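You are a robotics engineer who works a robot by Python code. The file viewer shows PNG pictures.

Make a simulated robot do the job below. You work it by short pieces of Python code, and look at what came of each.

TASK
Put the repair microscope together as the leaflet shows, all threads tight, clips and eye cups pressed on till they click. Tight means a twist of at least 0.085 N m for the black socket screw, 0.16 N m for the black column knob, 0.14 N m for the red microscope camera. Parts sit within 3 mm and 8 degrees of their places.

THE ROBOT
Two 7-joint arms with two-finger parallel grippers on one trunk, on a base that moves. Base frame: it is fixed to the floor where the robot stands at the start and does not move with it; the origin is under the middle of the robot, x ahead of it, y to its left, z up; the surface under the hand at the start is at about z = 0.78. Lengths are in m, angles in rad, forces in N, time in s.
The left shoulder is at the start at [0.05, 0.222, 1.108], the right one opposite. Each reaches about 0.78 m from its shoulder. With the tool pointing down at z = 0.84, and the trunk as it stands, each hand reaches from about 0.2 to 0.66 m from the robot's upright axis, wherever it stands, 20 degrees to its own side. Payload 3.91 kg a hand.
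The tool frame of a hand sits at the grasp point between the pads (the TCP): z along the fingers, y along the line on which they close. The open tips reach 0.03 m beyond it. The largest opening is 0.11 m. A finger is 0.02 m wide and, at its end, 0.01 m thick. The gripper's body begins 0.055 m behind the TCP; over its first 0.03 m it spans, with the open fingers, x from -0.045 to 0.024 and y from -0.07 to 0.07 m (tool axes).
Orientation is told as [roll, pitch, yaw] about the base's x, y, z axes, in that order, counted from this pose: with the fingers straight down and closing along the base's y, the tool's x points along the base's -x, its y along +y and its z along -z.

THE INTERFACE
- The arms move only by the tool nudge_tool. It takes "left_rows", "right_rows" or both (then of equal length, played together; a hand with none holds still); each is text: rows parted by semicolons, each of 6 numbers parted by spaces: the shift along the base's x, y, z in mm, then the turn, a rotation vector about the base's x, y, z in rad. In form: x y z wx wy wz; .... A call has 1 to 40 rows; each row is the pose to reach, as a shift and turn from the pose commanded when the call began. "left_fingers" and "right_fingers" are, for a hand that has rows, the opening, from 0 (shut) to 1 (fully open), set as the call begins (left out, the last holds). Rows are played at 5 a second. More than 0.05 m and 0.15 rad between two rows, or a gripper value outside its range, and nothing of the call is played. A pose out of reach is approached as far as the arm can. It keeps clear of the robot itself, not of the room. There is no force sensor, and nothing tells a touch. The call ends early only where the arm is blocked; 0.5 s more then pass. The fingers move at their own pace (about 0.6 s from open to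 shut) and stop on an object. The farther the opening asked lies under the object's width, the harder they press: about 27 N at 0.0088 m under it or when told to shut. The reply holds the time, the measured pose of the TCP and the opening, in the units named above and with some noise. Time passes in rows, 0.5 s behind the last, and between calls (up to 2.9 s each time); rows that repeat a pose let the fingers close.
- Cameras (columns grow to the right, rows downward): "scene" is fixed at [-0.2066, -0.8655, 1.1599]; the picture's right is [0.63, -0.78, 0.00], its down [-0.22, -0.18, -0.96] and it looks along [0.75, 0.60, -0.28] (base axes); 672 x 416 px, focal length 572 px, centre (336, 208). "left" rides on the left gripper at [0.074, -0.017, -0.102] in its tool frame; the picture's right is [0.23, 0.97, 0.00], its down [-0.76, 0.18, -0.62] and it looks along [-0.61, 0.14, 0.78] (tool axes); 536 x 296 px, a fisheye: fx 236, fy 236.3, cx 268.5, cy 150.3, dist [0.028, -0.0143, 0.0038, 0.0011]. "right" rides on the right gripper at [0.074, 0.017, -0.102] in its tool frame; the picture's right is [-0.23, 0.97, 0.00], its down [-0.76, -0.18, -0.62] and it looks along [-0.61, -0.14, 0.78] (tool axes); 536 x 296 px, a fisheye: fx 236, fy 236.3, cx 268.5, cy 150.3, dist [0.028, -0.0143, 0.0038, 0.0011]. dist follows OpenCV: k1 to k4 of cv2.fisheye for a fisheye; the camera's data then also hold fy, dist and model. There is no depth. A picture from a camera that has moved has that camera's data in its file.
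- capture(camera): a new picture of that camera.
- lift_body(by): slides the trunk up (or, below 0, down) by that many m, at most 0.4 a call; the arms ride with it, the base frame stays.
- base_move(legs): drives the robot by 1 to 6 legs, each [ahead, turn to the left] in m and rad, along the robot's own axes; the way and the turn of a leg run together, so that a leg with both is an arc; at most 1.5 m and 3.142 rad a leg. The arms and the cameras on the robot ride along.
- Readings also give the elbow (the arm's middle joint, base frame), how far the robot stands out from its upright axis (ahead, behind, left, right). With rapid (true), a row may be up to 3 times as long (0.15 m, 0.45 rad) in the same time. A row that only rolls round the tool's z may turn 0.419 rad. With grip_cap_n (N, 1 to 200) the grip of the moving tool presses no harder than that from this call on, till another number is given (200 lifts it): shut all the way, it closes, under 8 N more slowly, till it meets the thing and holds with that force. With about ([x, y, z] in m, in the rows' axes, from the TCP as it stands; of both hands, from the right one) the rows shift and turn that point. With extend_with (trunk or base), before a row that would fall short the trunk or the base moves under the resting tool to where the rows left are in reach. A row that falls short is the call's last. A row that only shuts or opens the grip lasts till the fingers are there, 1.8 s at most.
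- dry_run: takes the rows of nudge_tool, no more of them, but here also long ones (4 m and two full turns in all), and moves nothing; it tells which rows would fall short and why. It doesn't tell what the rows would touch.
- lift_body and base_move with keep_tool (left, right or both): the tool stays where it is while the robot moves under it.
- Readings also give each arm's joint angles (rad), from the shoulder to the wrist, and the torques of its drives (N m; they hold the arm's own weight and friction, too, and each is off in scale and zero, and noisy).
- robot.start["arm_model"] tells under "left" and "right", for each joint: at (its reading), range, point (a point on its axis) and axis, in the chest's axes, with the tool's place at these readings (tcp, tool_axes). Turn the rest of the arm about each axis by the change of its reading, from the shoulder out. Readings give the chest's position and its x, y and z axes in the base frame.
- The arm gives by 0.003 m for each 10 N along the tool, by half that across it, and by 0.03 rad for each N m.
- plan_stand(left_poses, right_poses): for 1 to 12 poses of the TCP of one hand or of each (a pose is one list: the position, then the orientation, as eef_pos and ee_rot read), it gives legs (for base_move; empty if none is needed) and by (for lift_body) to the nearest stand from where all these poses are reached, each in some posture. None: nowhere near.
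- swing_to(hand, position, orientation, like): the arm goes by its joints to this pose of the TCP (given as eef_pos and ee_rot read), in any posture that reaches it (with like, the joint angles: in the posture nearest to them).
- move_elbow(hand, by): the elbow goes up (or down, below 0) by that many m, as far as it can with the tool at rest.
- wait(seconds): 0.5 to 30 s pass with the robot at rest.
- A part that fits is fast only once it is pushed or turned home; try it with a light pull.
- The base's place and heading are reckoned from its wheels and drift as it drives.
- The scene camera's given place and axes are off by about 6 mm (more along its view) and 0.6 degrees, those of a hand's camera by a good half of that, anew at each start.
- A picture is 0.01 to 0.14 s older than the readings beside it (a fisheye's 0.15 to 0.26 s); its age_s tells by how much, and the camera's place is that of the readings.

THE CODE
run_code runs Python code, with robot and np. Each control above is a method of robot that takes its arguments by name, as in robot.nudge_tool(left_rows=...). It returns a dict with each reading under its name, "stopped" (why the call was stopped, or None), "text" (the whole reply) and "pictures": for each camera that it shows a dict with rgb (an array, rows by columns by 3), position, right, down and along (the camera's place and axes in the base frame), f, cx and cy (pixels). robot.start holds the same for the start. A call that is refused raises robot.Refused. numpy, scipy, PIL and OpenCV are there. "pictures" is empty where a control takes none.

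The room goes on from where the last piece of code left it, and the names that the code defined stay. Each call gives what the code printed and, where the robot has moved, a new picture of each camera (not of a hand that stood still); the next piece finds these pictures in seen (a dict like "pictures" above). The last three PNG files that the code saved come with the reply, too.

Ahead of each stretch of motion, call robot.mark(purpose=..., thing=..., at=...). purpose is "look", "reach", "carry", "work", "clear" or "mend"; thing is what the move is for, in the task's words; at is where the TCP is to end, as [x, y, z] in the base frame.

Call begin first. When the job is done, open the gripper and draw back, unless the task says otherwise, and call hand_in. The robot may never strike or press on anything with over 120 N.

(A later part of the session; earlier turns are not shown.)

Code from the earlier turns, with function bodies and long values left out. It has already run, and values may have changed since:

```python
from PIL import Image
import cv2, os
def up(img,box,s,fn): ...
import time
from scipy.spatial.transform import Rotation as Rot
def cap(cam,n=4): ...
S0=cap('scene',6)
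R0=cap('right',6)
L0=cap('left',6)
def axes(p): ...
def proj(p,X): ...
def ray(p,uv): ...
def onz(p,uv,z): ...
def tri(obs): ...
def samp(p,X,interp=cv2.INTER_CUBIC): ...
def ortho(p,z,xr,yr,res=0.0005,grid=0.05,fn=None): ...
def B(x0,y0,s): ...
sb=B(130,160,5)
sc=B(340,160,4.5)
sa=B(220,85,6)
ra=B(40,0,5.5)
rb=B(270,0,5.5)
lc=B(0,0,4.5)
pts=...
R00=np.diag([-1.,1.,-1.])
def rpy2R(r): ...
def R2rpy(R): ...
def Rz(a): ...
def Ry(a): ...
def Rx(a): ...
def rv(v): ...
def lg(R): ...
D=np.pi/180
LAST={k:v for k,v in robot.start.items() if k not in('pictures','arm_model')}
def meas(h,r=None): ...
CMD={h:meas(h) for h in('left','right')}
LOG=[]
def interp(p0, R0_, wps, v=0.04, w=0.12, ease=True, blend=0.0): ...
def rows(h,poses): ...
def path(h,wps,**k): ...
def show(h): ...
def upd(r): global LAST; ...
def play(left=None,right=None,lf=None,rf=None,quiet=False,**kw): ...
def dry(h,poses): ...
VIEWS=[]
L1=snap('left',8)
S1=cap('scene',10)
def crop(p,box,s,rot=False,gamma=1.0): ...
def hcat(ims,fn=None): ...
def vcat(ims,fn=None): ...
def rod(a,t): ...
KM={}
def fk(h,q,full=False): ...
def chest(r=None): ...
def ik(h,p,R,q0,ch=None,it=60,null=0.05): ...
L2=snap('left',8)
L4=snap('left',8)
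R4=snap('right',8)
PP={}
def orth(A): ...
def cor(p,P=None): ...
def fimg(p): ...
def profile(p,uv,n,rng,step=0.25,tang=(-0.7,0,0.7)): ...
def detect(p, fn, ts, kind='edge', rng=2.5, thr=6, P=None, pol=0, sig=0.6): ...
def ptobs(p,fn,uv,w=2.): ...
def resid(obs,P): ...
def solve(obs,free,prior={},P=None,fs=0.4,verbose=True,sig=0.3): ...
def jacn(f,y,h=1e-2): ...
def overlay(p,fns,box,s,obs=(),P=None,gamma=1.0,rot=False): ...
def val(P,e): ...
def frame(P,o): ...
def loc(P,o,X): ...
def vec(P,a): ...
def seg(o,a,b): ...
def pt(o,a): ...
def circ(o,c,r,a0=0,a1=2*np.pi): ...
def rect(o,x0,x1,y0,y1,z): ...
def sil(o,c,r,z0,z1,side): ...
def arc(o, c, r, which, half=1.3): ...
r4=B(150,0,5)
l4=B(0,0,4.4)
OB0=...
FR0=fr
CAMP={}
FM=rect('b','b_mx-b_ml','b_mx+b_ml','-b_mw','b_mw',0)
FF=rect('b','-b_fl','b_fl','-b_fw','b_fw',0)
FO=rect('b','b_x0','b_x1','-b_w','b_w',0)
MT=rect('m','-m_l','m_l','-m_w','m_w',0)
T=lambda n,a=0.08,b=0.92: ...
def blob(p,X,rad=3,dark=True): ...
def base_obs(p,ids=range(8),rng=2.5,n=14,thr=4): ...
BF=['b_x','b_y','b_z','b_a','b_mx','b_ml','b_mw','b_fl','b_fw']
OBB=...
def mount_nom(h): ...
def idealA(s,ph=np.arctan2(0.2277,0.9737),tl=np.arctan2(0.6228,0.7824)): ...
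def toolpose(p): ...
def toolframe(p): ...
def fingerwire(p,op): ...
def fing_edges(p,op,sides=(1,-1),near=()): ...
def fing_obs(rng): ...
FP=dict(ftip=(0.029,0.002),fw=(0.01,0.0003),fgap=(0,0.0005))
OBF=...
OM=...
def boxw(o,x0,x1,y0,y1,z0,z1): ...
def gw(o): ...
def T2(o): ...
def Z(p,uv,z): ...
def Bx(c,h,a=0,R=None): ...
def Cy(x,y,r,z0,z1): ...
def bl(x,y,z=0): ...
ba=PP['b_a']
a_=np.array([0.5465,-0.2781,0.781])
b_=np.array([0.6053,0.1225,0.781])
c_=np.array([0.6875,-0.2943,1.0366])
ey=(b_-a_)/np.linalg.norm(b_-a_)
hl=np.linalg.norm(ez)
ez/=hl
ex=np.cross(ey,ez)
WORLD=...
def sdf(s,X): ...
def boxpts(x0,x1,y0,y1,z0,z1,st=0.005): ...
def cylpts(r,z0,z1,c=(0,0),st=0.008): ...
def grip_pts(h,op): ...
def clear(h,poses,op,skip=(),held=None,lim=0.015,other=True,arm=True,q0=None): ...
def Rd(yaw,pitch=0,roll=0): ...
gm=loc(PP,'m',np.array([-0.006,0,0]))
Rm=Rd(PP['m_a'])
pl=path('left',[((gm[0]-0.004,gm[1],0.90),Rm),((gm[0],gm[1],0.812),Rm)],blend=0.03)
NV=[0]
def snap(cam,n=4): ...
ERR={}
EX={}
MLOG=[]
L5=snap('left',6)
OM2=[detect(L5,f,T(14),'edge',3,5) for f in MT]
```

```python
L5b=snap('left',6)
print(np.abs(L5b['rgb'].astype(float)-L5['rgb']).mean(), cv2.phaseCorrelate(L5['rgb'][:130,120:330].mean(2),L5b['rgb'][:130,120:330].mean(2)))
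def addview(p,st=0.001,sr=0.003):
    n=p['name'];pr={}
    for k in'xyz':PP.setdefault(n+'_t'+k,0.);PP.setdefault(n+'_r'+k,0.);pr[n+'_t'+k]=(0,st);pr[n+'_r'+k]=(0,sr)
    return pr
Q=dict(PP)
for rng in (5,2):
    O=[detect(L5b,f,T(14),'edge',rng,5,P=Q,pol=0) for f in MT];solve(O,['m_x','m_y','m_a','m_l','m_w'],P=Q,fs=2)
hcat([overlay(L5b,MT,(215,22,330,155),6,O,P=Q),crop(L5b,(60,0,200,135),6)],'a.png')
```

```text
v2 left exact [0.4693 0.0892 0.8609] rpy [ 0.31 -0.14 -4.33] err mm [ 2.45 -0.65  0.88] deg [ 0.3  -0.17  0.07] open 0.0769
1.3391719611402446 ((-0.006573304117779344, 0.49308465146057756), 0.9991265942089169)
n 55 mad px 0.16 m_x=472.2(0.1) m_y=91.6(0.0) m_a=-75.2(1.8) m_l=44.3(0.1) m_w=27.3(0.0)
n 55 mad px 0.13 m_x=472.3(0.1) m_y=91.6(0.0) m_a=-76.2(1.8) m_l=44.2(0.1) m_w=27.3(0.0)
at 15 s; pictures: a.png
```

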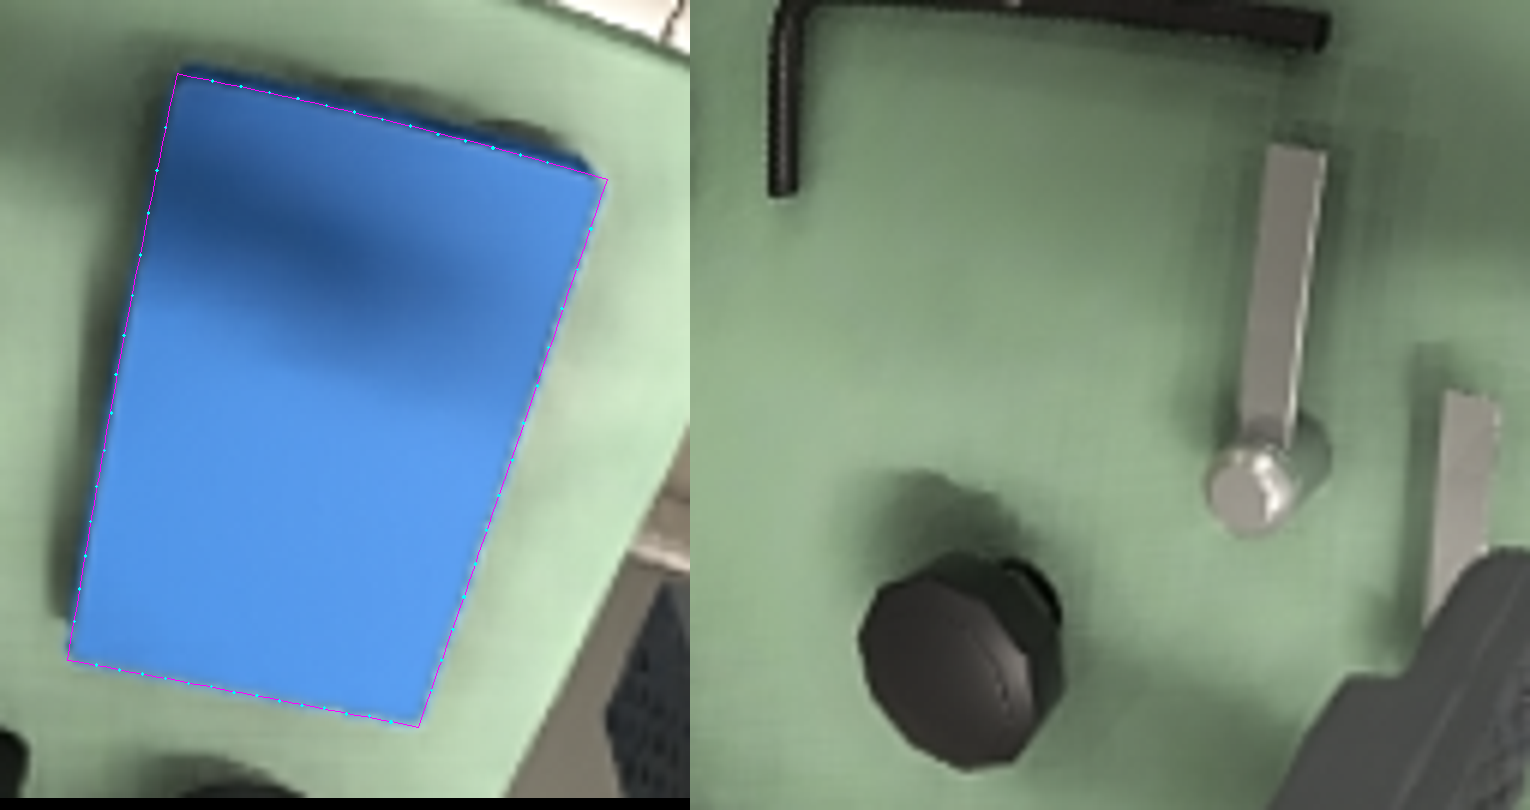

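```python
PP.update(t_x=0.4193,t_y=0.1503,t_z=0.780,t_a=-0.147,k_x=0.3945,k_y=-0.091,k_z=0.7825,k_a=-0.143,m_l=0.045,m_w=0.028)
TF=seg('t',(0,-0.01,0),(0,-0.25,0));TL=seg('t',(0.01,0,0),(0.12,0,0));KL=seg('k',(0,0.012,0),(0,0.085,0));KS=seg('k',(0.012,0,0),(0.028,0,0))
l5=B(60,0,6)
pts2={'c1top':[(S0,sb(377,360)),(L4,l4(1064,290)),(R0,rb(901,403)),(L0,lc(1059,268)),(L5b,l5(1246-690,492))],
'c1tip':[(L4,l4(1097,147)),(L0,lc(1094,158)),(R0,rb(918,248)),(L5b,l5(1297-690,148))],
'c2tip':[(L4,l4(1166,251)),(L0,lc(1137,244)),(R0,rb(973,342)),(L5b,l5(1472-690,393))],
'ks':[(L4,l4(811,141)),(L0,lc(874,130)),(R0,rb(625,279)),(L5b,l5(783-690,196))],
'kl':[(L4,l4(1104,98)),(L0,lc(1105,123)),(R0,rb(903,192)),(L5b,l5(1329-690,32)),(S0,sb(233,431))]}
OB1=[];FR1=[]
for k,o in pts2.items():
    X=T2(o);PP.update({k+'_x':X[0],k+'_y':X[1],k+'_z':X[2]});FR1+=[k+'_x',k+'_y',k+'_z'];OB1+=[ptobs(p,pt(k,(0,0,0)),uv,0.7) for p,uv in o]
for nm,uv in(('fk',(713/2.8,505/2.8)),('eye1',(76/2.8,378/2.8)),('tableFL',(987/2.8,122/2.8)),('cup1',(100/2.8,80/2.8)),('cup2',(36/2.8,264/2.8))):
    OB1.append(ptobs(L5b,pt('p%d'%list(pts).index(nm),(0,0,0)),uv,0.7))
OBF2=[detect(L5b,f,T(8),'edge',2,5) for f in fing_edges(L5b,0.0769)]
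for q in OBF2:q['w']=0.6
OMm=OM+[dict(o) for o in O]
MF=['m_x','m_y','m_z','m_a']
ALL=OB0+OBB+OBF+OB1+OMm+OBF2
Q=dict(PP);solve(ALL,FR0+FR1+list(CAMP)+BF+list(FP)+MF,{**CAMP,**FP},P=Q,verbose=('left','right','m_','f','b_z'))
VP={}
for p in(L0,L4,L5b,R0,R4):VP.update(addview(p))
Q=dict(PP);solve(ALL,FR0+FR1+list(CAMP)+BF+list(FP)+MF+list(VP),{**CAMP,**FP,**VP},P=Q,verbose=('left','right','m_','f','b_z','L','R','v'))
```

```text
n 1227 mad px 0.17 left_tx=1.5(0.1) left_rx=4.5(0.6) left_ty=-0.0(0.9) left_ry=8.3(0.5) left_tz=-5.4(1.2) left_rz=-3.6(0.4) right_tx=1.3(0.1) right_rx=13.0(1.1) right_ty=3.7(0.9) right_ry=-5.7(0.7) right_tz=3.0(1.2) right_rz=-0.8(0.4) b_z=800.0(1.5) ftip=27.4(1.4) fw=9.9(0.1) fgap=1.1(0.2) m_x=472.8(0.3) m_y=91.7(0.1) m_z=788.4(1.5) m_a=-76.8(1.8)
n 1227 mad px 0.14 left_tx=2.3(0.3) left_rx=5.5(1.9) left_ty=-0.1(0.9) left_ry=3.3(1.6) left_tz=-4.5(1.3) left_rz=-4.3(1.0) right_tx=1.4(0.7) right_rx=11.6(2.5) right_ty=3.5(1.1) right_ry=-6.9(2.2) right_tz=3.1(1.4) right_rz=-0.7(2.1) b_z=798.6(1.6) ftip=27.5(1.5) fw=9.8(0.1) fgap=0.9(0.3) m_x=473.0(0.6) m_y=91.3(0.1) m_z=788.4(1.6) m_a=-81.1(2.1) L0_tx=0.1(0.3) L0_rx=2.1(1.4) L0_ty=-0.4(0.3) L0_ry=1.1(1.9) L0_tz=0.2(0.3) L0_rz=1.5(1.4) L4_tx=0.5(0.3) L4_rx=3.3(1.4) L4_ty=-0.0(0.3) L4_ry=-0.4(1.7) L4_tz=-1.0(0.4) L4_rz=1.9(1.4) v2_tx=-0.3(0.3) v2_rx=-5.0(1.8) v2_ty=0.8(0.3) v2_ry=-0.1(2.2) v2_tz=1.2(0.4) v2_rz=-4.7(1.6) R0_tx=0.4(0.7) R0_rx=-0.3(2.1) R0_ty=0.0(0.7) R0_ry=3.2(2.3) R0_tz=0.2(0.7) R0_rz=-0.6(2.1) R4_tx=0.1(0.7) R4_rx=-0.6(2.1) R4_ty=0.1(0.7) R4_ry=0.2(2.3) R4_tz=-0.3(0.7) R4_rz=-0.2(2.1)
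at 15 s; pictures: none, as the robot has not moved
```

```python
PP.update({k:Q[k] for k in Q})
def hold(h,n=1): return [CMD[h]]*n
def grip(h,f,**k): return play(**{h:hold(h),h[0]+'f':f},**k)
Rm=Rd(-0.077)
play(left=path('left',[((0.467,0.0918,0.807),Rm)],v=0.025))
L6=snap('left',3)
r=grip('left',0.0)
L7=snap('left',4)
print(LAST['left_joint torques'])
hcat([crop(L6,(170,30,400,200),3.3),crop(L7,(170,30,400,200),3.3)],'a.png')
```

```text
left pos [0.4676 0.0895 0.811 ] rpy(deg) [ 0.2 -0.1 -4.4] open 0.077 err mm [ 0.6 -2.3  4. ] deg [ 0.17 -0.07  0.06] q [ 1.53  1.54 -1.95  2.21 -1.83  1.24 -2.39]
v3 left exact [0.4669 0.0896 0.8108] rpy [ 0.03 -0.21 -4.29] err mm [-0.14 -2.22  3.78] deg [ 0.02 -0.21  0.12] open 0.077
left pos [0.4675 0.09   0.8111] rpy(deg) [ 0.3  0.1 -4.2] open 0.0552 err mm [ 0.5 -1.8  4.1] deg [0.35 0.03 0.17] q [ 1.53  1.54 -1.95  2.21 -1.83  1.24 -2.39]
v4 left exact [0.4675 0.0904 0.8092] rpy [ 0.33 -0.04 -4.33] err mm [ 0.51 -1.43  2.16] deg [ 0.32 -0.07  0.08] open 0.0552
[5.12, 0.2, 4.04, 1.07, -0.08, -0.43, 0.13]
at 17 s; pictures: scene, left, a.png
```

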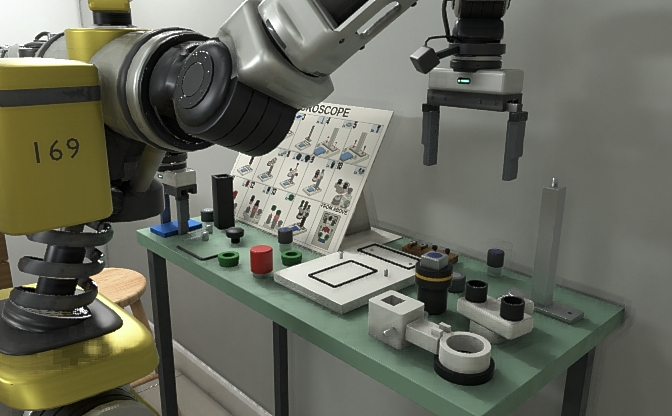

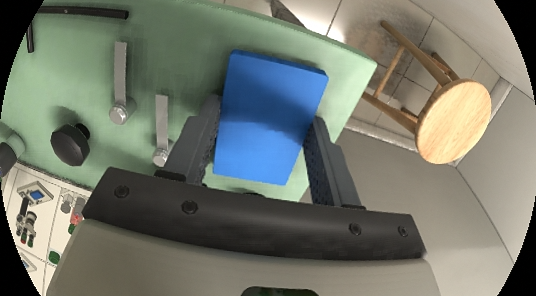

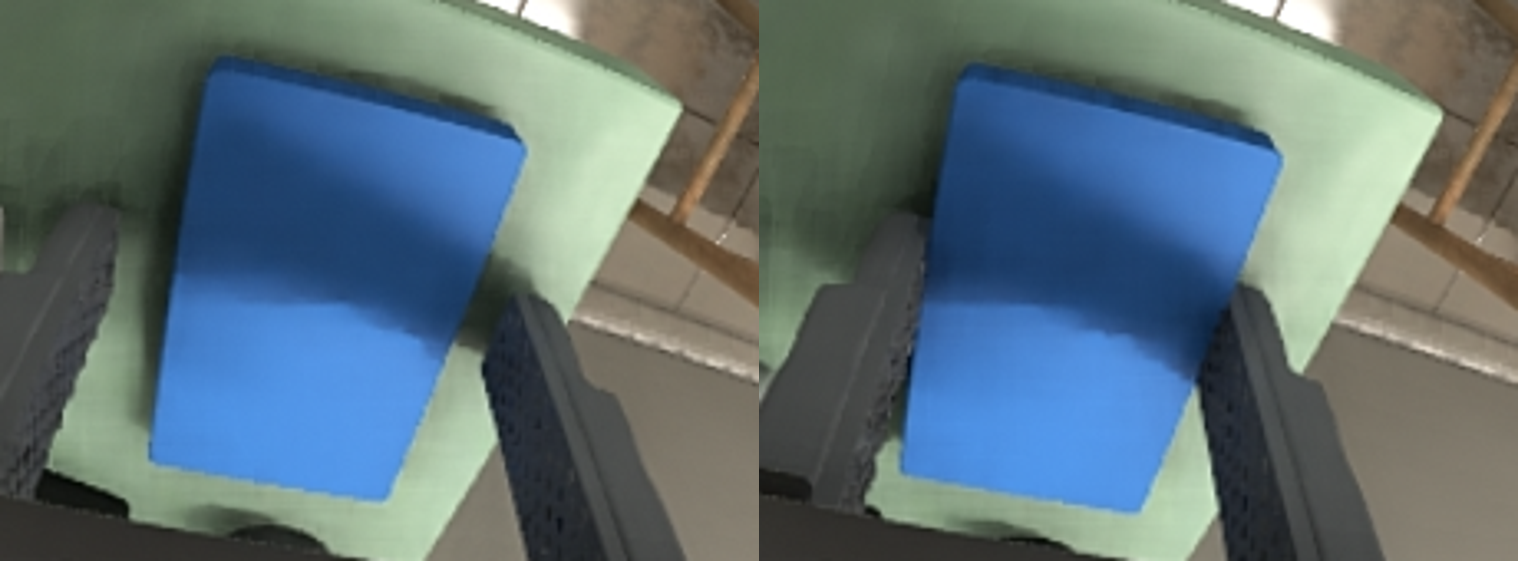

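```python
def held(p,o):
    tf=toolframe(p)
    def f(P):
        t,R=tf(P);t2,R2=frame(P,o);return t+R@t2,R@R2
    return f
PP.update(hm_x=-0.005,hm_y=0.,hm_z=0.02,hm_a=0.,hm_rx=0.,hm_ry=0.)
HM=rect(held(L7,'hm'),'-m_l','m_l','-m_w','m_w',0)+[seg(held(L7,'hm'),('m_l','-m_w','m_t'),('m_l','m_w','m_t'))];PP['m_t']=0.01
Q=dict(PP)
for rng in(5,2):
    O=[detect(L7,f,T(16),'edge',rng if i<4 else 2,4,P=Q) for i,f in enumerate(HM)]
    solve(O[:4],['hm_x','hm_y','hm_z','hm_a','m_l'],P=Q,fs=1)
Q2=dict(Q);solve(O[:4],['hm_x','hm_y','hm_z','hm_a','m_l','hm_rx','hm_ry'],P=Q2,fs=1)
solve(O[4:],['m_t'],P=Q)
hcat([overlay(L7,HM+fing_edges(L7,0.0552,near=(1,-1)),(185,35,365,200),5,O,P=Q,gamma=0.7),overlay(L6,fing_edges(L6,0.077,near=(1,-1)),(165,80,205,160),8,gamma=0.6),overlay(L6,fing_edges(L6,0.077,near=(1,-1)),(310,105,350,185),8,gamma=0.6)],'a.png')
```

```text
n 64 mad px 0.21 hm_x=-4.3(0.1) hm_y=0.1(0.0) hm_z=18.5(0.2) hm_a=3.6(1.4) m_l=45.1(0.1)
n 62 mad px 0.18 hm_x=-4.3(0.1) hm_y=0.1(0.0) hm_z=18.6(0.2) hm_a=3.5(1.4) m_l=45.1(0.1)
n 62 mad px 0.16 hm_x=-4.3(0.2) hm_y=0.1(0.0) hm_z=18.5(0.2) hm_a=3.9(1.7) m_l=45.2(0.2) hm_rx=9.3(5.5) hm_ry=7.5(6.9)
n 16 mad px 0.13 m_t=10.1(0.2)
at 17 s; pictures: a.png
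```

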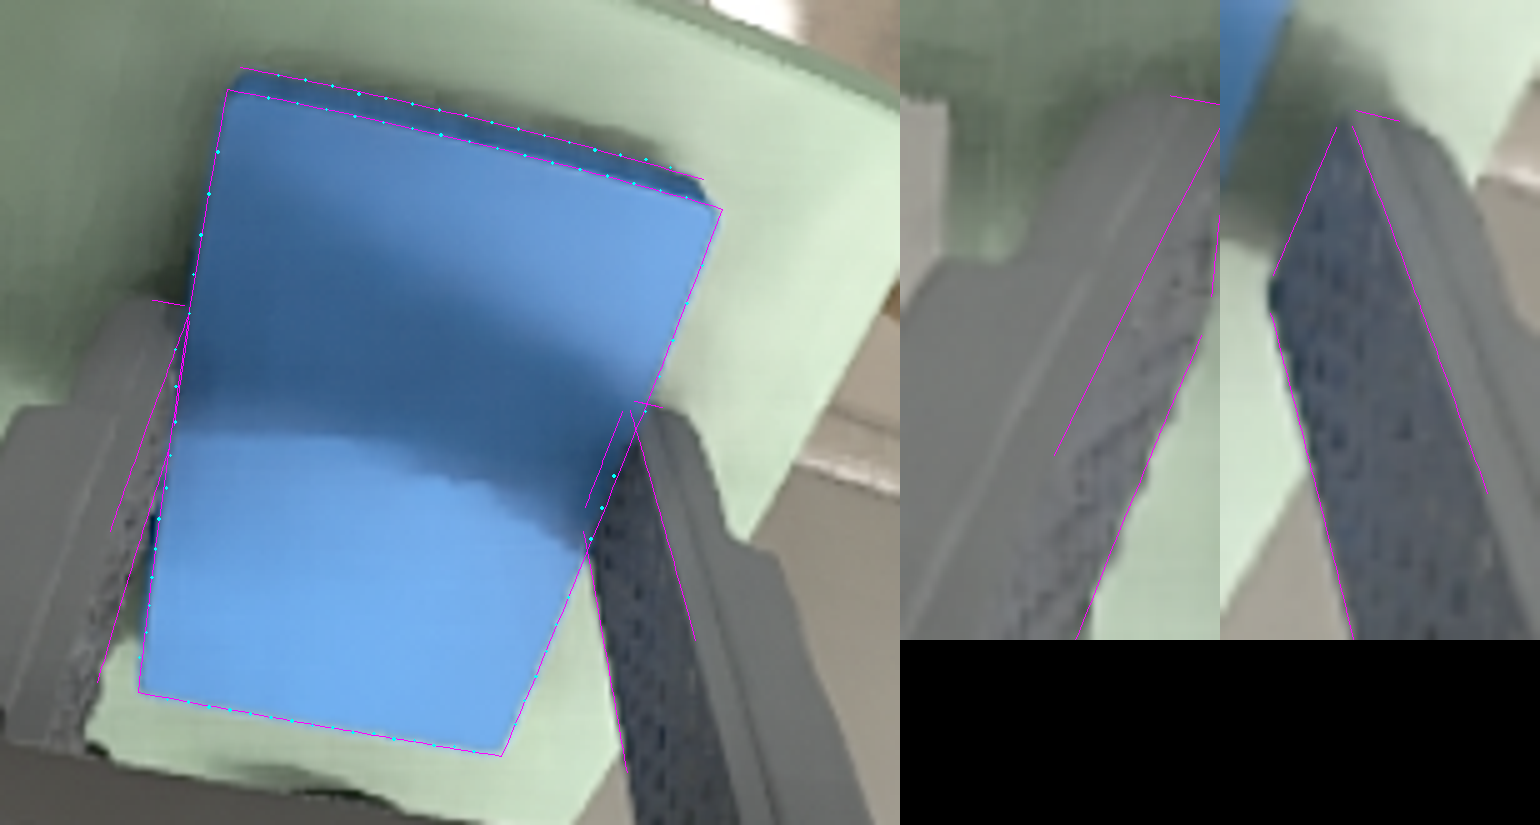

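```python
PP.update({k:Q[k] for k in('hm_x','hm_y','hm_z','hm_a')})
LA,LY,LZ=a_,ey,ez
def leaf(p,y0,y1,z0,z1,res=0.00025):
    Y,Zz=np.meshgrid(np.arange(y1,y0,-res),np.arange(z1,z0,-res));return Image.fromarray(samp(cor(p),LA+Y[...,None]*LY+Zz[...,None]*LZ,cv2.INTER_LANCZOS4))
hcat([leaf(p,0.015,0.085,0.0,0.1,0.00018) for p in(L2,R0,L4,S1 if 0 else S0)],'a.png')
hcat([leaf(L1,0.0,0.17,0.16,0.27,0.0002),leaf(L2,0.23,0.33,0.16,0.27,0.0002)],'b.png')
```

```text
at 17 s; pictures: a.png, b.png
```

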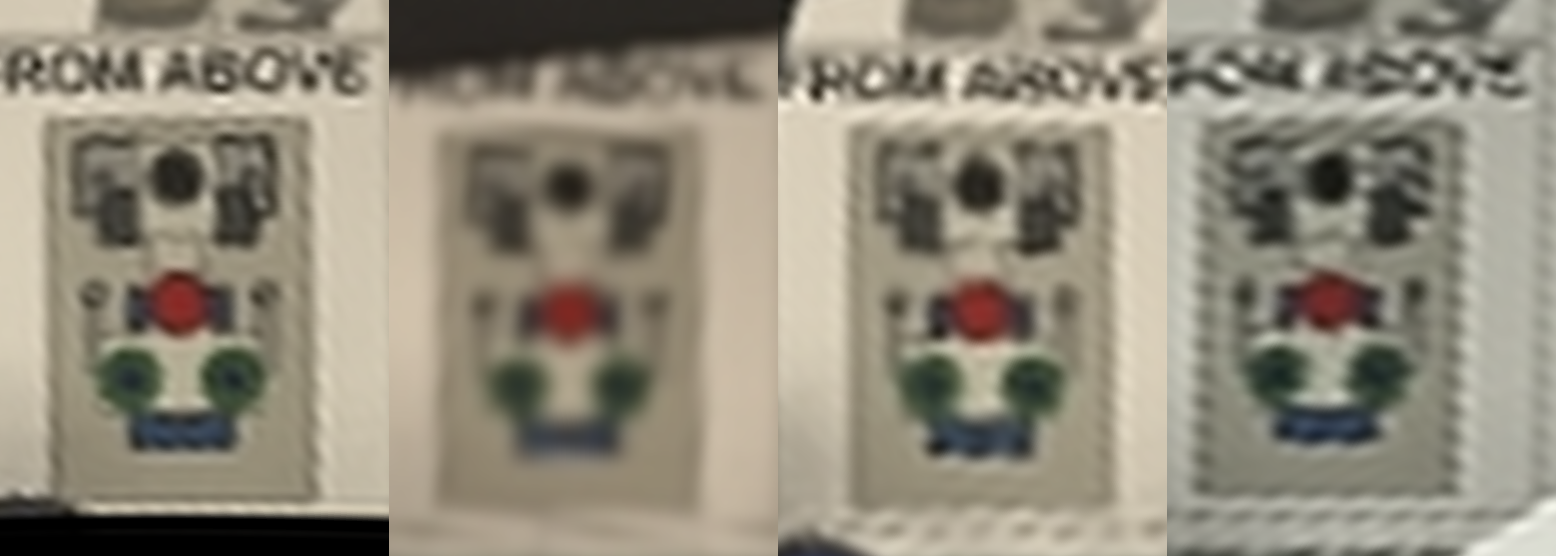

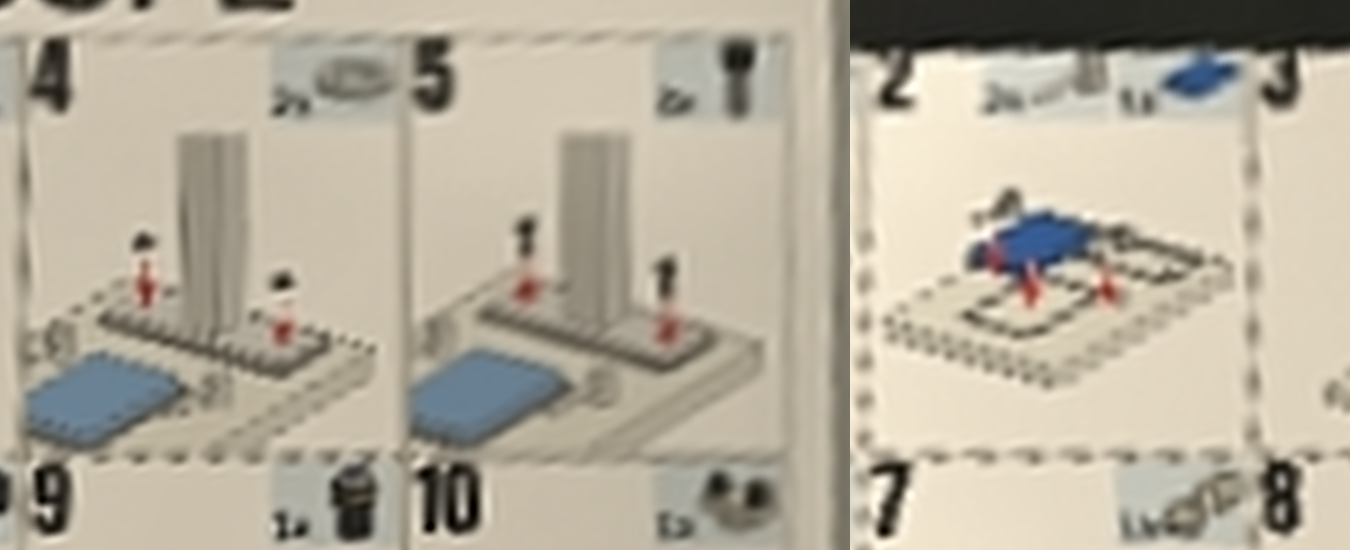

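```python
def interp(p0,R0_,wps,v=0.04,w=0.12,ease=True,blend=0.0,tail=1):
    P=[np.array(p0,float)];Rs=[R0_]
    for p,R in wps:
        p=np.array(p,float);a=P[-1];Ra=Rs[-1];dr=lg(R@Ra.T)
        n=max(2,int(np.ceil(max(np.linalg.norm(p-a)/0.002,np.linalg.norm(dr)/0.006))))
        for i in range(1,n+1): P.append(a+(p-a)*i/n);Rs.append(rv(dr*i/n)@Ra)
    P=np.array(P)
    if blend>0:
        k=int(blend/0.002);Q=P.copy()
        for i in range(len(P)):
            kk=min(k,i,len(P)-1-i);Q[i]=P[i-kk:i+kk+1].mean(0)
        P=Q
    RR=Rot.from_matrix(np.array(Rs));da=np.linalg.norm((RR[1:]*RR[:-1].inv()).as_rotvec(),axis=1)
    s=np.r_[0,np.cumsum(np.maximum(np.linalg.norm(np.diff(P,axis=0),axis=1)/v,da/w)+1e-9)]
    L=s[-1]
    if ease and L>1.2:
        n=max(4,int(np.ceil(L+2.0)));wt=np.ones(n);wt[0]=0.5;wt[-1]=0.15;wt[-2]=0.5
        if n>4: wt[-3]=0.85
        ts=np.cumsum(wt)/wt.sum()*L
    else:
        n=max(1,int(np.ceil(L-1e-6)));ts=np.arange(1,n+1)/n*L
    out=[]
    for t in ts:
        i=min(np.searchsorted(s,t),len(s)-1);i=max(i,1);f=np.clip((t-s[i-1])/(s[i]-s[i-1]),0,1)
        out.append((P[i-1]+(P[i]-P[i-1])*f,rv(lg(Rs[i]@Rs[i-1].T)*f)@Rs[i-1]))
    return out+[out[-1]]*tail
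Rb=Rd(PP['b_a'])
tm=bl(PP['b_mx'],0,0)+Rb@np.array([0.0043,0,0])*1
tm[2]=PP['b_z']+0.0286;print(tm,PP['b_z'])
p0=CMD['left'][0]
pl=path('left',[((p0[0]-0.003,p0[1],0.885),Rm),((0.455,0.0,0.895),Rm),((0.46,-0.27,0.895),Rb),((tm[0],tm[1],0.875),Rb),((tm[0],tm[1],0.855),Rb)],blend=0.025)
clear('left',pl,0.056,skip=('mat',),held=boxpts(-0.049,0.041,-0.028,0.028,0.0185,0.0286))
robot.mark(purpose='carry',thing='blue mat',at=tm.tolist())
play(left=pl)
L8=snap('left',6)
overlay(L8,FM+FF+FO+rect(held(L8,'hm'),'-m_l','m_l','-m_w','m_w',0),(100,0,436,210),4.4).save('a.png')
```

```text
[ 0.4704 -0.3454  0.8272] 0.7985970590510085
left 17 rows; near:  | ik err 0.0000 margin 0.11 q_end [ 1.58  0.02 -1.78  1.66 -1.58  1.36 -1.53]
left pos [ 0.4714 -0.345   0.8563] rpy(deg) [ 0.2 -0.1 -8.3] open 0.0552 err mm [1.  0.4 1.3] deg [ 0.16 -0.08  0.16] q [ 1.59  0.02 -1.78  1.67 -1.57  1.36 -1.52]
v5 left exact [ 0.4717 -0.3457  0.8561] rpy [-0.03 -0.11 -8.34] err mm [ 1.3  -0.35  1.13] deg [-0.04 -0.1   0.13] open 0.0552
at 20 s; pictures: scene, left, a.png
```

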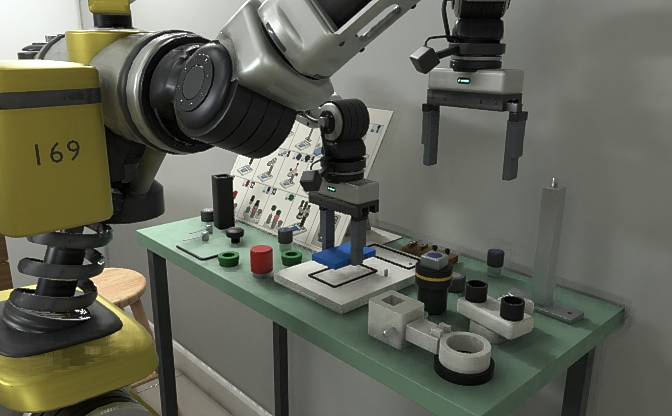

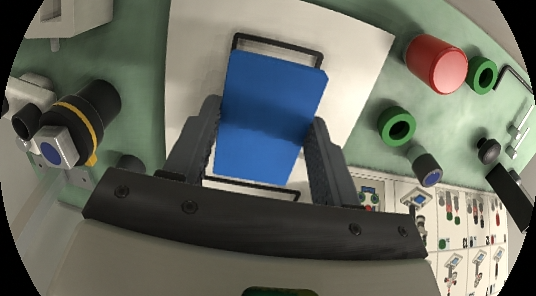

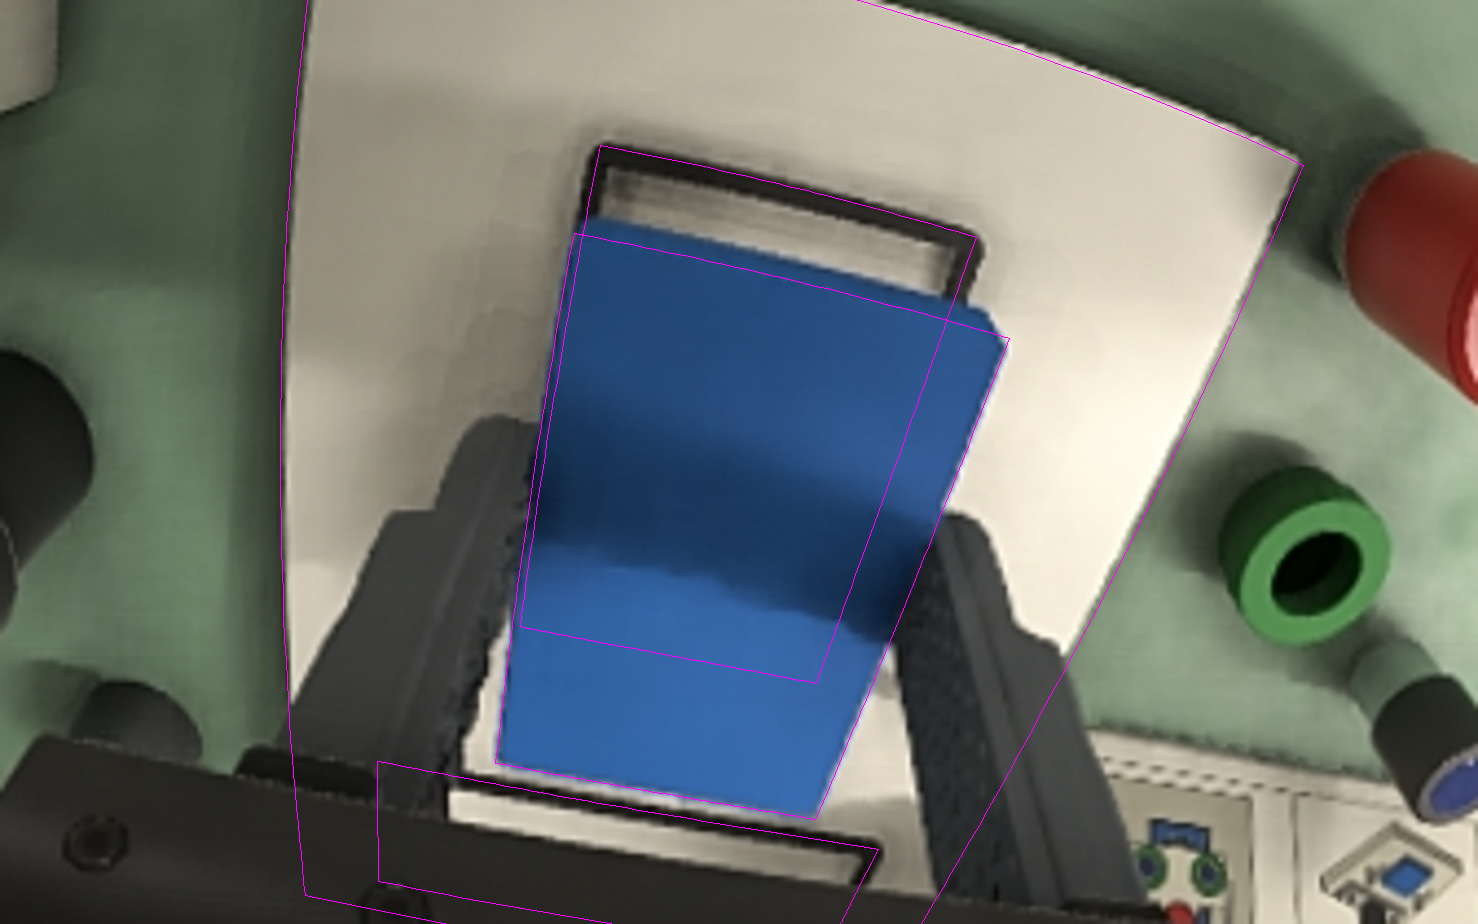

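```python
PP['b_t']=-0.001
FO=rect('b','b_x0','b_x1','-b_w','b_w','b_t')
PP['b_x0']=-0.1945
O8=[detect(L8,FM[3],T(16),'dark',4,1.0),detect(L8,FM[0],T(4,0.03,0.12),'dark',4,1.0),detect(L8,FM[2],T(4,0.90,0.97),'dark',4,1.0),detect(L8,FF[3],T(14,0.03,0.8),'dark',3,2),detect(L8,FF[2],T(3,0.85,0.95),'dark',3,2)]
def wide_ridge(p,fn,ts,rng=5,P=None):
    a=detect(p,fn,ts,'edge',rng,5,P=P,pol=1);b=detect(p,fn,ts,'edge',rng,5,P=P,pol=-1);c=np.intersect1d(a['ts'],b['ts']);ia=np.isin(a['ts'],c);ib=np.isin(b['ts'],c)
    return dict(p=p,fn=fn,ts=c,uv=(a['uv'][ia]+b['uv'][ib])/2,n=a['n'][ia],w=1.,width=np.linalg.norm(a['uv'][ia]-b['uv'][ib],axis=1))
O8=[wide_ridge(L8,FM[3],T(16),6),wide_ridge(L8,FM[0],T(4,0.05,0.12)),wide_ridge(L8,FM[2],T(4,0.91,0.96)),wide_ridge(L8,FF[3],T(14,0.03,0.8),4),wide_ridge(L8,FF[2],T(3,0.85,0.93),4)]
print([np.round(o['width'].mean(),1) for o in O8])
O8+=[detect(L8,FO[0],T(16,0.1,0.65),'edge',3,5),detect(L8,FO[2],T(16,0.4,0.95),'edge',3,5),detect(L8,FO[3],T(10,0.03,0.45),'edge',3,5)]
OBO=[detect(R0,FO[i],T(12),'edge',2,5) for i in(0,1,3)]+[detect(R4,FO[0],T(12,0.4,0.95),'edge',2,5),detect(R4,FO[1],T(8,0.5,0.95),'edge',2,5),detect(L4,FO[0],T(12),'edge',2,5),detect(L0,FO[0],T(10,0.3,0.95),'edge',2,5),detect(S0,FO[2],T(10,0.4,0.95),'edge',2,5)]
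OH7=[detect(L7,f,T(16),'edge',2,4) for f in HM]
VP={}
for p in(L0,L4,R0,R4,L8):VP.update(addview(p,0.0007,0.002))
VP.update(addview(L5b,0.005,0.005))
BO=['b_x0','b_x1','b_w','b_t'];HF=['hm_x','hm_z','hm_a'];PP.update(hm_y=0,m_l=0.045,m_w=0.028,m_t=0.01)
PRI={**CAMP,**FP,**VP,'hm_z':(0.0195,0.001)}
ALL=OB0+OBB+OBF+OB1+OMm+OBF2+O8+OBO+OH7
FREE=FR0+FR1+list(CAMP)+BF+BO+list(FP)+MF+list(VP)+HF
t=time.time();solve(ALL,FREE,PRI,verbose=('left','right','m_','f','b_','L','R','v','hm'));print(time.time()-t)
def rel(p,X):
    # a world point of the model in the tool frame of view p, and the view's best tool pose
    q=cor(p);q0=cor({**{k:v for k,v in p.items() if k!='name'}});t,R=toolpose(p);dR=axes(q).T@axes(q0);t2=q['position']+dR@(t-q0['position']);R2=dR@R
    return (np.asarray(X)-t2)@R2,t2,R2
x,t2,R2=rel(L8,bl(PP['b_mx'],0,PP['b_t']));print('seat centre in tool',x,'tool',t2,R2rpy(R2)/D,'cmd',CMD['left'][0],'b_a',PP['b_a']/D)
```

```text
[np.float64(5.6), np.float64(4.9), np.float64(5.8), np.float64(4.2), np.float64(3.9)]
n 1471 mad px 0.14 left_tx=1.9(0.2) left_rx=5.2(1.2) left_ty=-0.6(0.6) left_ry=5.8(1.2) left_tz=-4.4(0.7) left_rz=-4.2(0.9) right_tx=1.3(0.5) right_rx=11.5(1.9) right_ty=3.0(0.7) right_ry=-6.5(1.6) right_tz=3.5(0.8) right_rz=-0.6(1.5) b_x=588.2(0.6) b_y=-362.7(0.3) b_z=798.5(0.9) b_a=-146.8(1.1) b_mx=-114.9(0.2) b_ml=47.2(0.1) b_mw=30.4(0.1) b_fl=22.1(0.1) b_fw=59.2(0.1) b_x0=-195.1(0.3) b_x1=35.4(0.2) b_w=80.3(0.1) b_t=-1.8(0.2) ftip=28.4(0.9) fw=9.9(0.1) fgap=1.1(0.2) m_x=472.6(0.4) m_y=91.1(0.1) m_z=788.3(0.9) m_a=-80.9(2.0) L0_tx=-0.0(0.2) L0_rx=0.3(1.1) L0_ty=-0.0(0.2) L0_ry=0.1(1.3) L0_tz=0.1(0.2) L0_rz=0.2(1.1) L4_tx=0.4(0.3) L4_rx=1.4(1.1) L4_ty=0.2(0.3) L4_ry=-0.6(1.2) L4_tz=-0.8(0.3) L4_rz=1.2(1.1) R0_tx=0.3(0.5) R0_rx=-0.2(1.5) R0_ty=0.0(0.5) R0_ry=2.0(1.6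) R0_tz=0.1(0.5) R0_rz=-0.4(1.5) R4_tx=-0.1(0.5) R4_rx=-0.3(1.5) R4_ty=0.1(0.5) R4_ry=-0.6(1.6) R4_tz=-0.1(0.5) R4_rz=0.0(1.5) v5_tx=-1.0(0.4) v5_rx=0.5(1.5) v5_ty=0.0(0.3) v5_ry=1.0(1.4) v5_tz=1.2(0.3) v5_rz=-0.4(1.3) v2_tx=-0.5(0.4) v2_rx=-8.9(1.9) v2_ty=1.5(0.3) v2_ry=-0.1(2.7) v2_tz=1.5(0.4) v2_rz=-6.8(1.6) hm_x=-3.9(0.3) hm_z=18.8(0.8) hm_a=1.6(1.7)
147.71685934066772
seat centre in tool [-0.0038  0.0004  0.0606] tool [ 0.4706 -0.3457  0.8573] [-0.0095 -0.0516 -8.3588] cmd [ 0.4704 -0.3454  0.855 ] b_a -8.41187185236744
at 20 s; pictures: none, as the robot has not moved
```

```python
def tq(h): return np.array(LAST[h+'_joint torques'])
def wrench(h,dt):
    q=LAST[h+'_joint angles'];J=fk(h,q,True)[2];cR=chest()[1];W=np.diag(1/np.array([0.5,0.5,0.3,0.3,0.1,0.1,0.08]))
    F=np.linalg.lstsq(W@J[:3].T,-W@dt,rcond=None)[0];return np.round(cR@F,1)
t0=tq('left');p0,R_=CMD['left']
play(left=path('left',[(p0+R_@np.array([0.0001,0.0004,0.0313]),R_)],v=0.015))
L9=snap('left',4);print(t0,tq('left'),wrench('left',tq('left')-t0))
S3=snap('scene',3)
hcat([overlay(L9,[],(180,20,370,200),4),crop(S3,(290,235,400,305),7)],'a.png')
```

```text
left pos [ 0.4696 -0.3465  0.8311] rpy(deg) [-0.1 -0.1 -8.4] open 0.0552 err mm [-0.8 -1.5  7.4] deg [-0.12 -0.04  0.1 ] q [ 1.54  0.   -1.82  1.64 -1.62  1.32 -1.52]
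v6 left exact [ 0.471  -0.3451  0.8321] rpy [-0.07 -0.14 -8.28] err mm [ 0.69 -0.16  8.36] deg [-0.09 -0.13  0.19] open 0.0552
[16.42  0.69  5.36  0.49 -0.08 -0.26  0.16] [10.99 -0.2   3.36 -0.34 -0.29 -0.96  0.17] [-0.4  4.4 12.8]
at 22 s; pictures: scene, left, a.png
```

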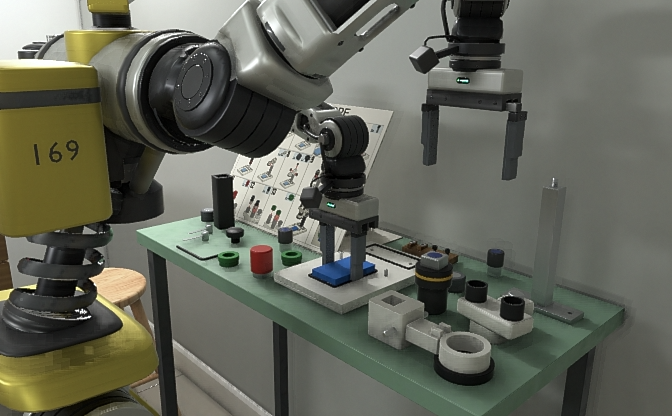

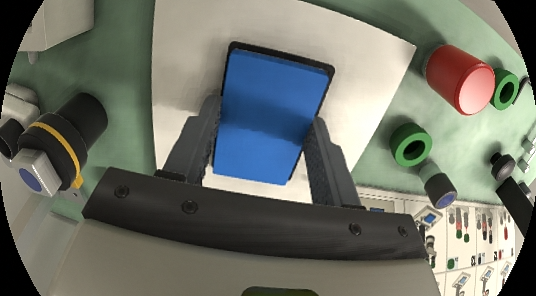

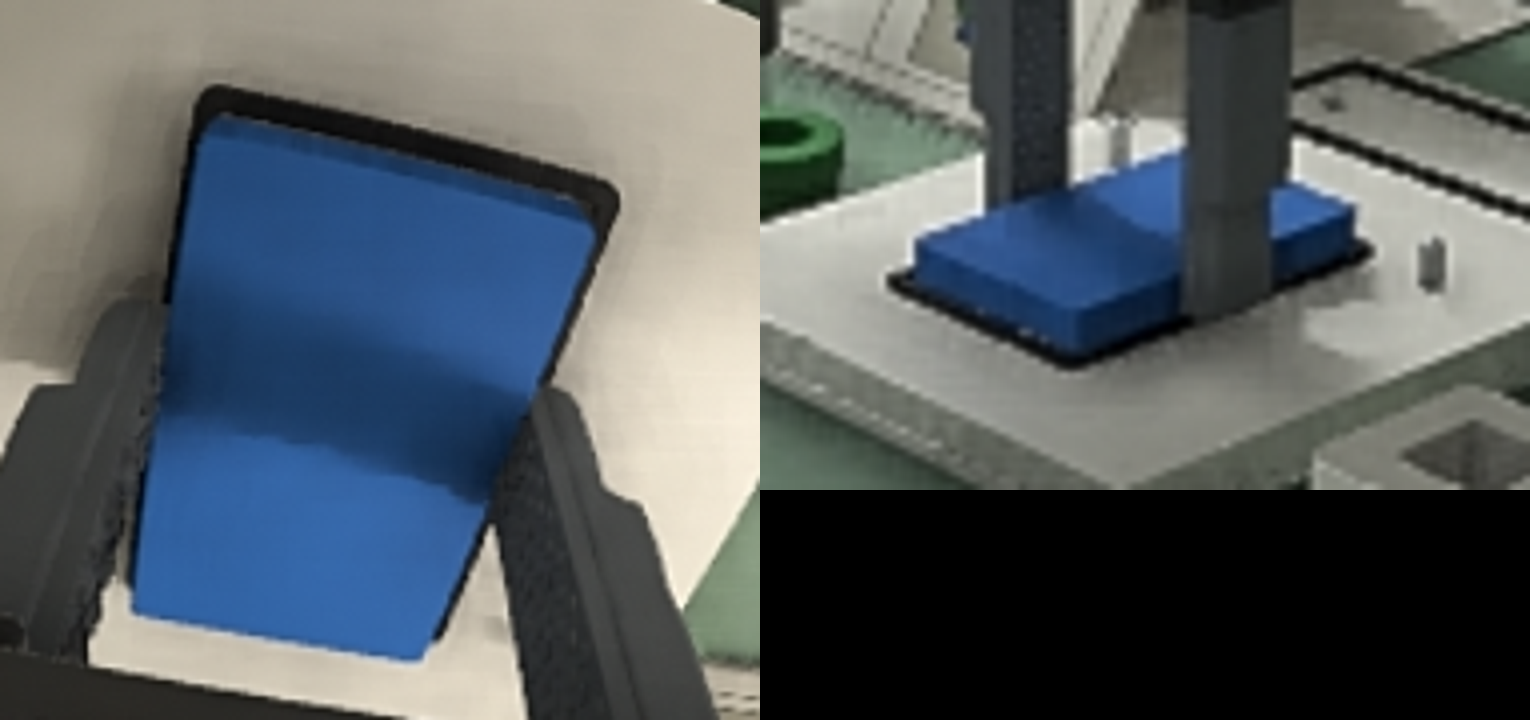

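```python
def fitview(p,obs,extra=(),prior={},st=0.003,sr=0.002,P=None,verbose=True):
    pr=addview(p,st,sr);P=P if P is not None else PP
    for k in pr:P.setdefault(k,0.)
    return solve(obs,list(pr)+list(extra),{**pr,**prior},P=P,verbose=verbose)
for rng in(5,2):
    O9=[detect(L9,FO[0],T(16,0.15,0.6),'edge',rng,5),detect(L9,FO[2],T(16,0.4,0.95),'edge',rng,5),detect(L9,FO[3],T(10,0.03,0.4),'edge',rng,5)]
    fitview(L9,O9)
x,t2,R2=rel(L9,bl(PP['b_mx'],0,PP['b_t']));print(x,t2)
hcat([overlay(L9,FO+FM,(140,0,430,200),3.2,O9),overlay(S0,FO+FM+FF+rect('b','b_x0','b_x1','-b_w','b_w','0.781-b_z'),(270,240,370,320),7)],'a.png')
```

```text
n 37 mad px 0.10 v6_tx=-0.7(0.2) v6_rx=-0.4(2.0) v6_ty=-1.6(0.4) v6_ry=-0.8(1.8) v6_tz=-3.5(0.2) v6_rz=-1.1(1.3)
n 40 mad px 0.14 v6_tx=-0.8(0.2) v6_rx=-0.6(2.0) v6_ty=-1.6(0.4) v6_ry=-1.3(1.6) v6_tz=-3.6(0.2) v6_rz=-1.2(1.2)
[-0.0038  0.0016  0.0319] [ 0.4704 -0.3469  0.8286]
at 22 s; pictures: a.png
```

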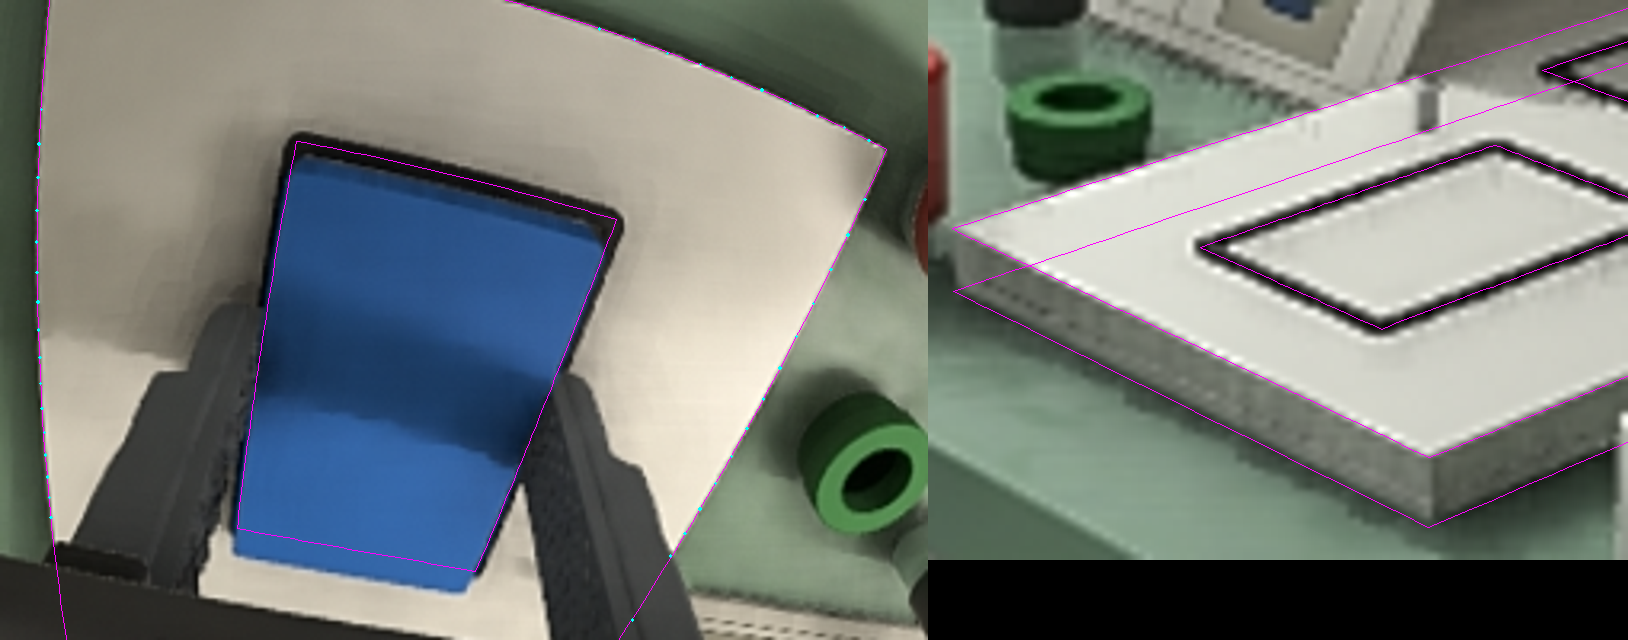

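```python
L9b=snap('left',4)
print(np.abs(L9b['rgb'].astype(float)-L9['rgb']).mean())
for rng in(5,2):
    O9b=[detect(L9b,FO[0],T(16,0.15,0.6),'edge',rng,5),detect(L9b,FO[2],T(16,0.4,0.95),'edge',rng,5),detect(L9b,FO[3],T(10,0.03,0.4),'edge',rng,5)]
    fitview(L9b,O9b)
for l in LOG[-4:]:
    cp,cR=chest(l);print(l['time_s'],l['left_eef_pos'],l['chest position'],cp+cR@fk('left',l['left_joint angles'])[0],l['trunk travel left (down, up)'])
print([ (np.round(m[1]*1000,1)) for m in MLOG])
S3['cam']='scene'
def gw2(o,op): return boxw(o,-0.023,0.024,-0.058,0.058,-0.103,-0.055)+boxw(o,-0.01,0.01,-op/2-0.01,-op/2,-0.055,0.0288)
hcat([overlay(S3,gw2(lambda P:(np.array([0.4704,-0.3469,0.8286]),R2),0.056),(300,180,400,300),7,gamma=0.7),overlay({**seen['scene'],'cam':'scene'},gw2(lambda P:(np.array([0.4704,-0.3469,0.8316]),R2),0.056),(300,180,400,300),7,gamma=0.7)],'a.png')
```

```text
v8 left exact [ 0.471  -0.3451  0.8321] rpy [-0.07 -0.14 -8.28] err mm [ 0.69 -0.16  8.36] deg [-0.09 -0.13  0.19] open 0.0552
2.926929961678096
n 37 mad px 0.10 v8_tx=-0.7(0.2) v8_rx=-0.4(2.0) v8_ty=-1.6(0.4) v8_ry=-0.8(1.8) v8_tz=-3.5(0.2) v8_rz=-1.1(1.3)
n 40 mad px 0.13 v8_tx=-0.8(0.2) v8_rx=-0.5(2.0) v8_ty=-1.6(0.4) v8_ry=-1.2(1.6) v8_tz=-3.6(0.2) v8_rz=-1.2(1.2)
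15.8 [0.4676, 0.0895, 0.811] [0.1348, -0.2325, 1.1073] [0.4668 0.0901 0.8104] [-0.349, 0.134]
16.8 [0.4675, 0.09, 0.8111] [0.1348, -0.2325, 1.1072] [0.4663 0.0907 0.8103] [-0.349, 0.134]
20.3 [0.4714, -0.345, 0.8563] [0.1357, -0.2325, 1.105] [ 0.4704 -0.3448  0.8559] [-0.349, 0.134]
21.6 [0.4696, -0.3465, 0.8311] [0.1362, -0.2322, 1.1048] [ 0.4714 -0.3463  0.831 ] [-0.349, 0.134]
[array([ 1.8,  0. , -0.3]), array([ 1.8,  0. , -0.3]), array([-0.7, -0. , -0.2]), array([-0. , -0.4, -1.9]), array([ 0.4,  0.7, -0.2]), array([ 1.2, -1.6,  1. ]), array([ 1.2, -1.6,  1. ])]
at 22 s; pictures: a.png
```

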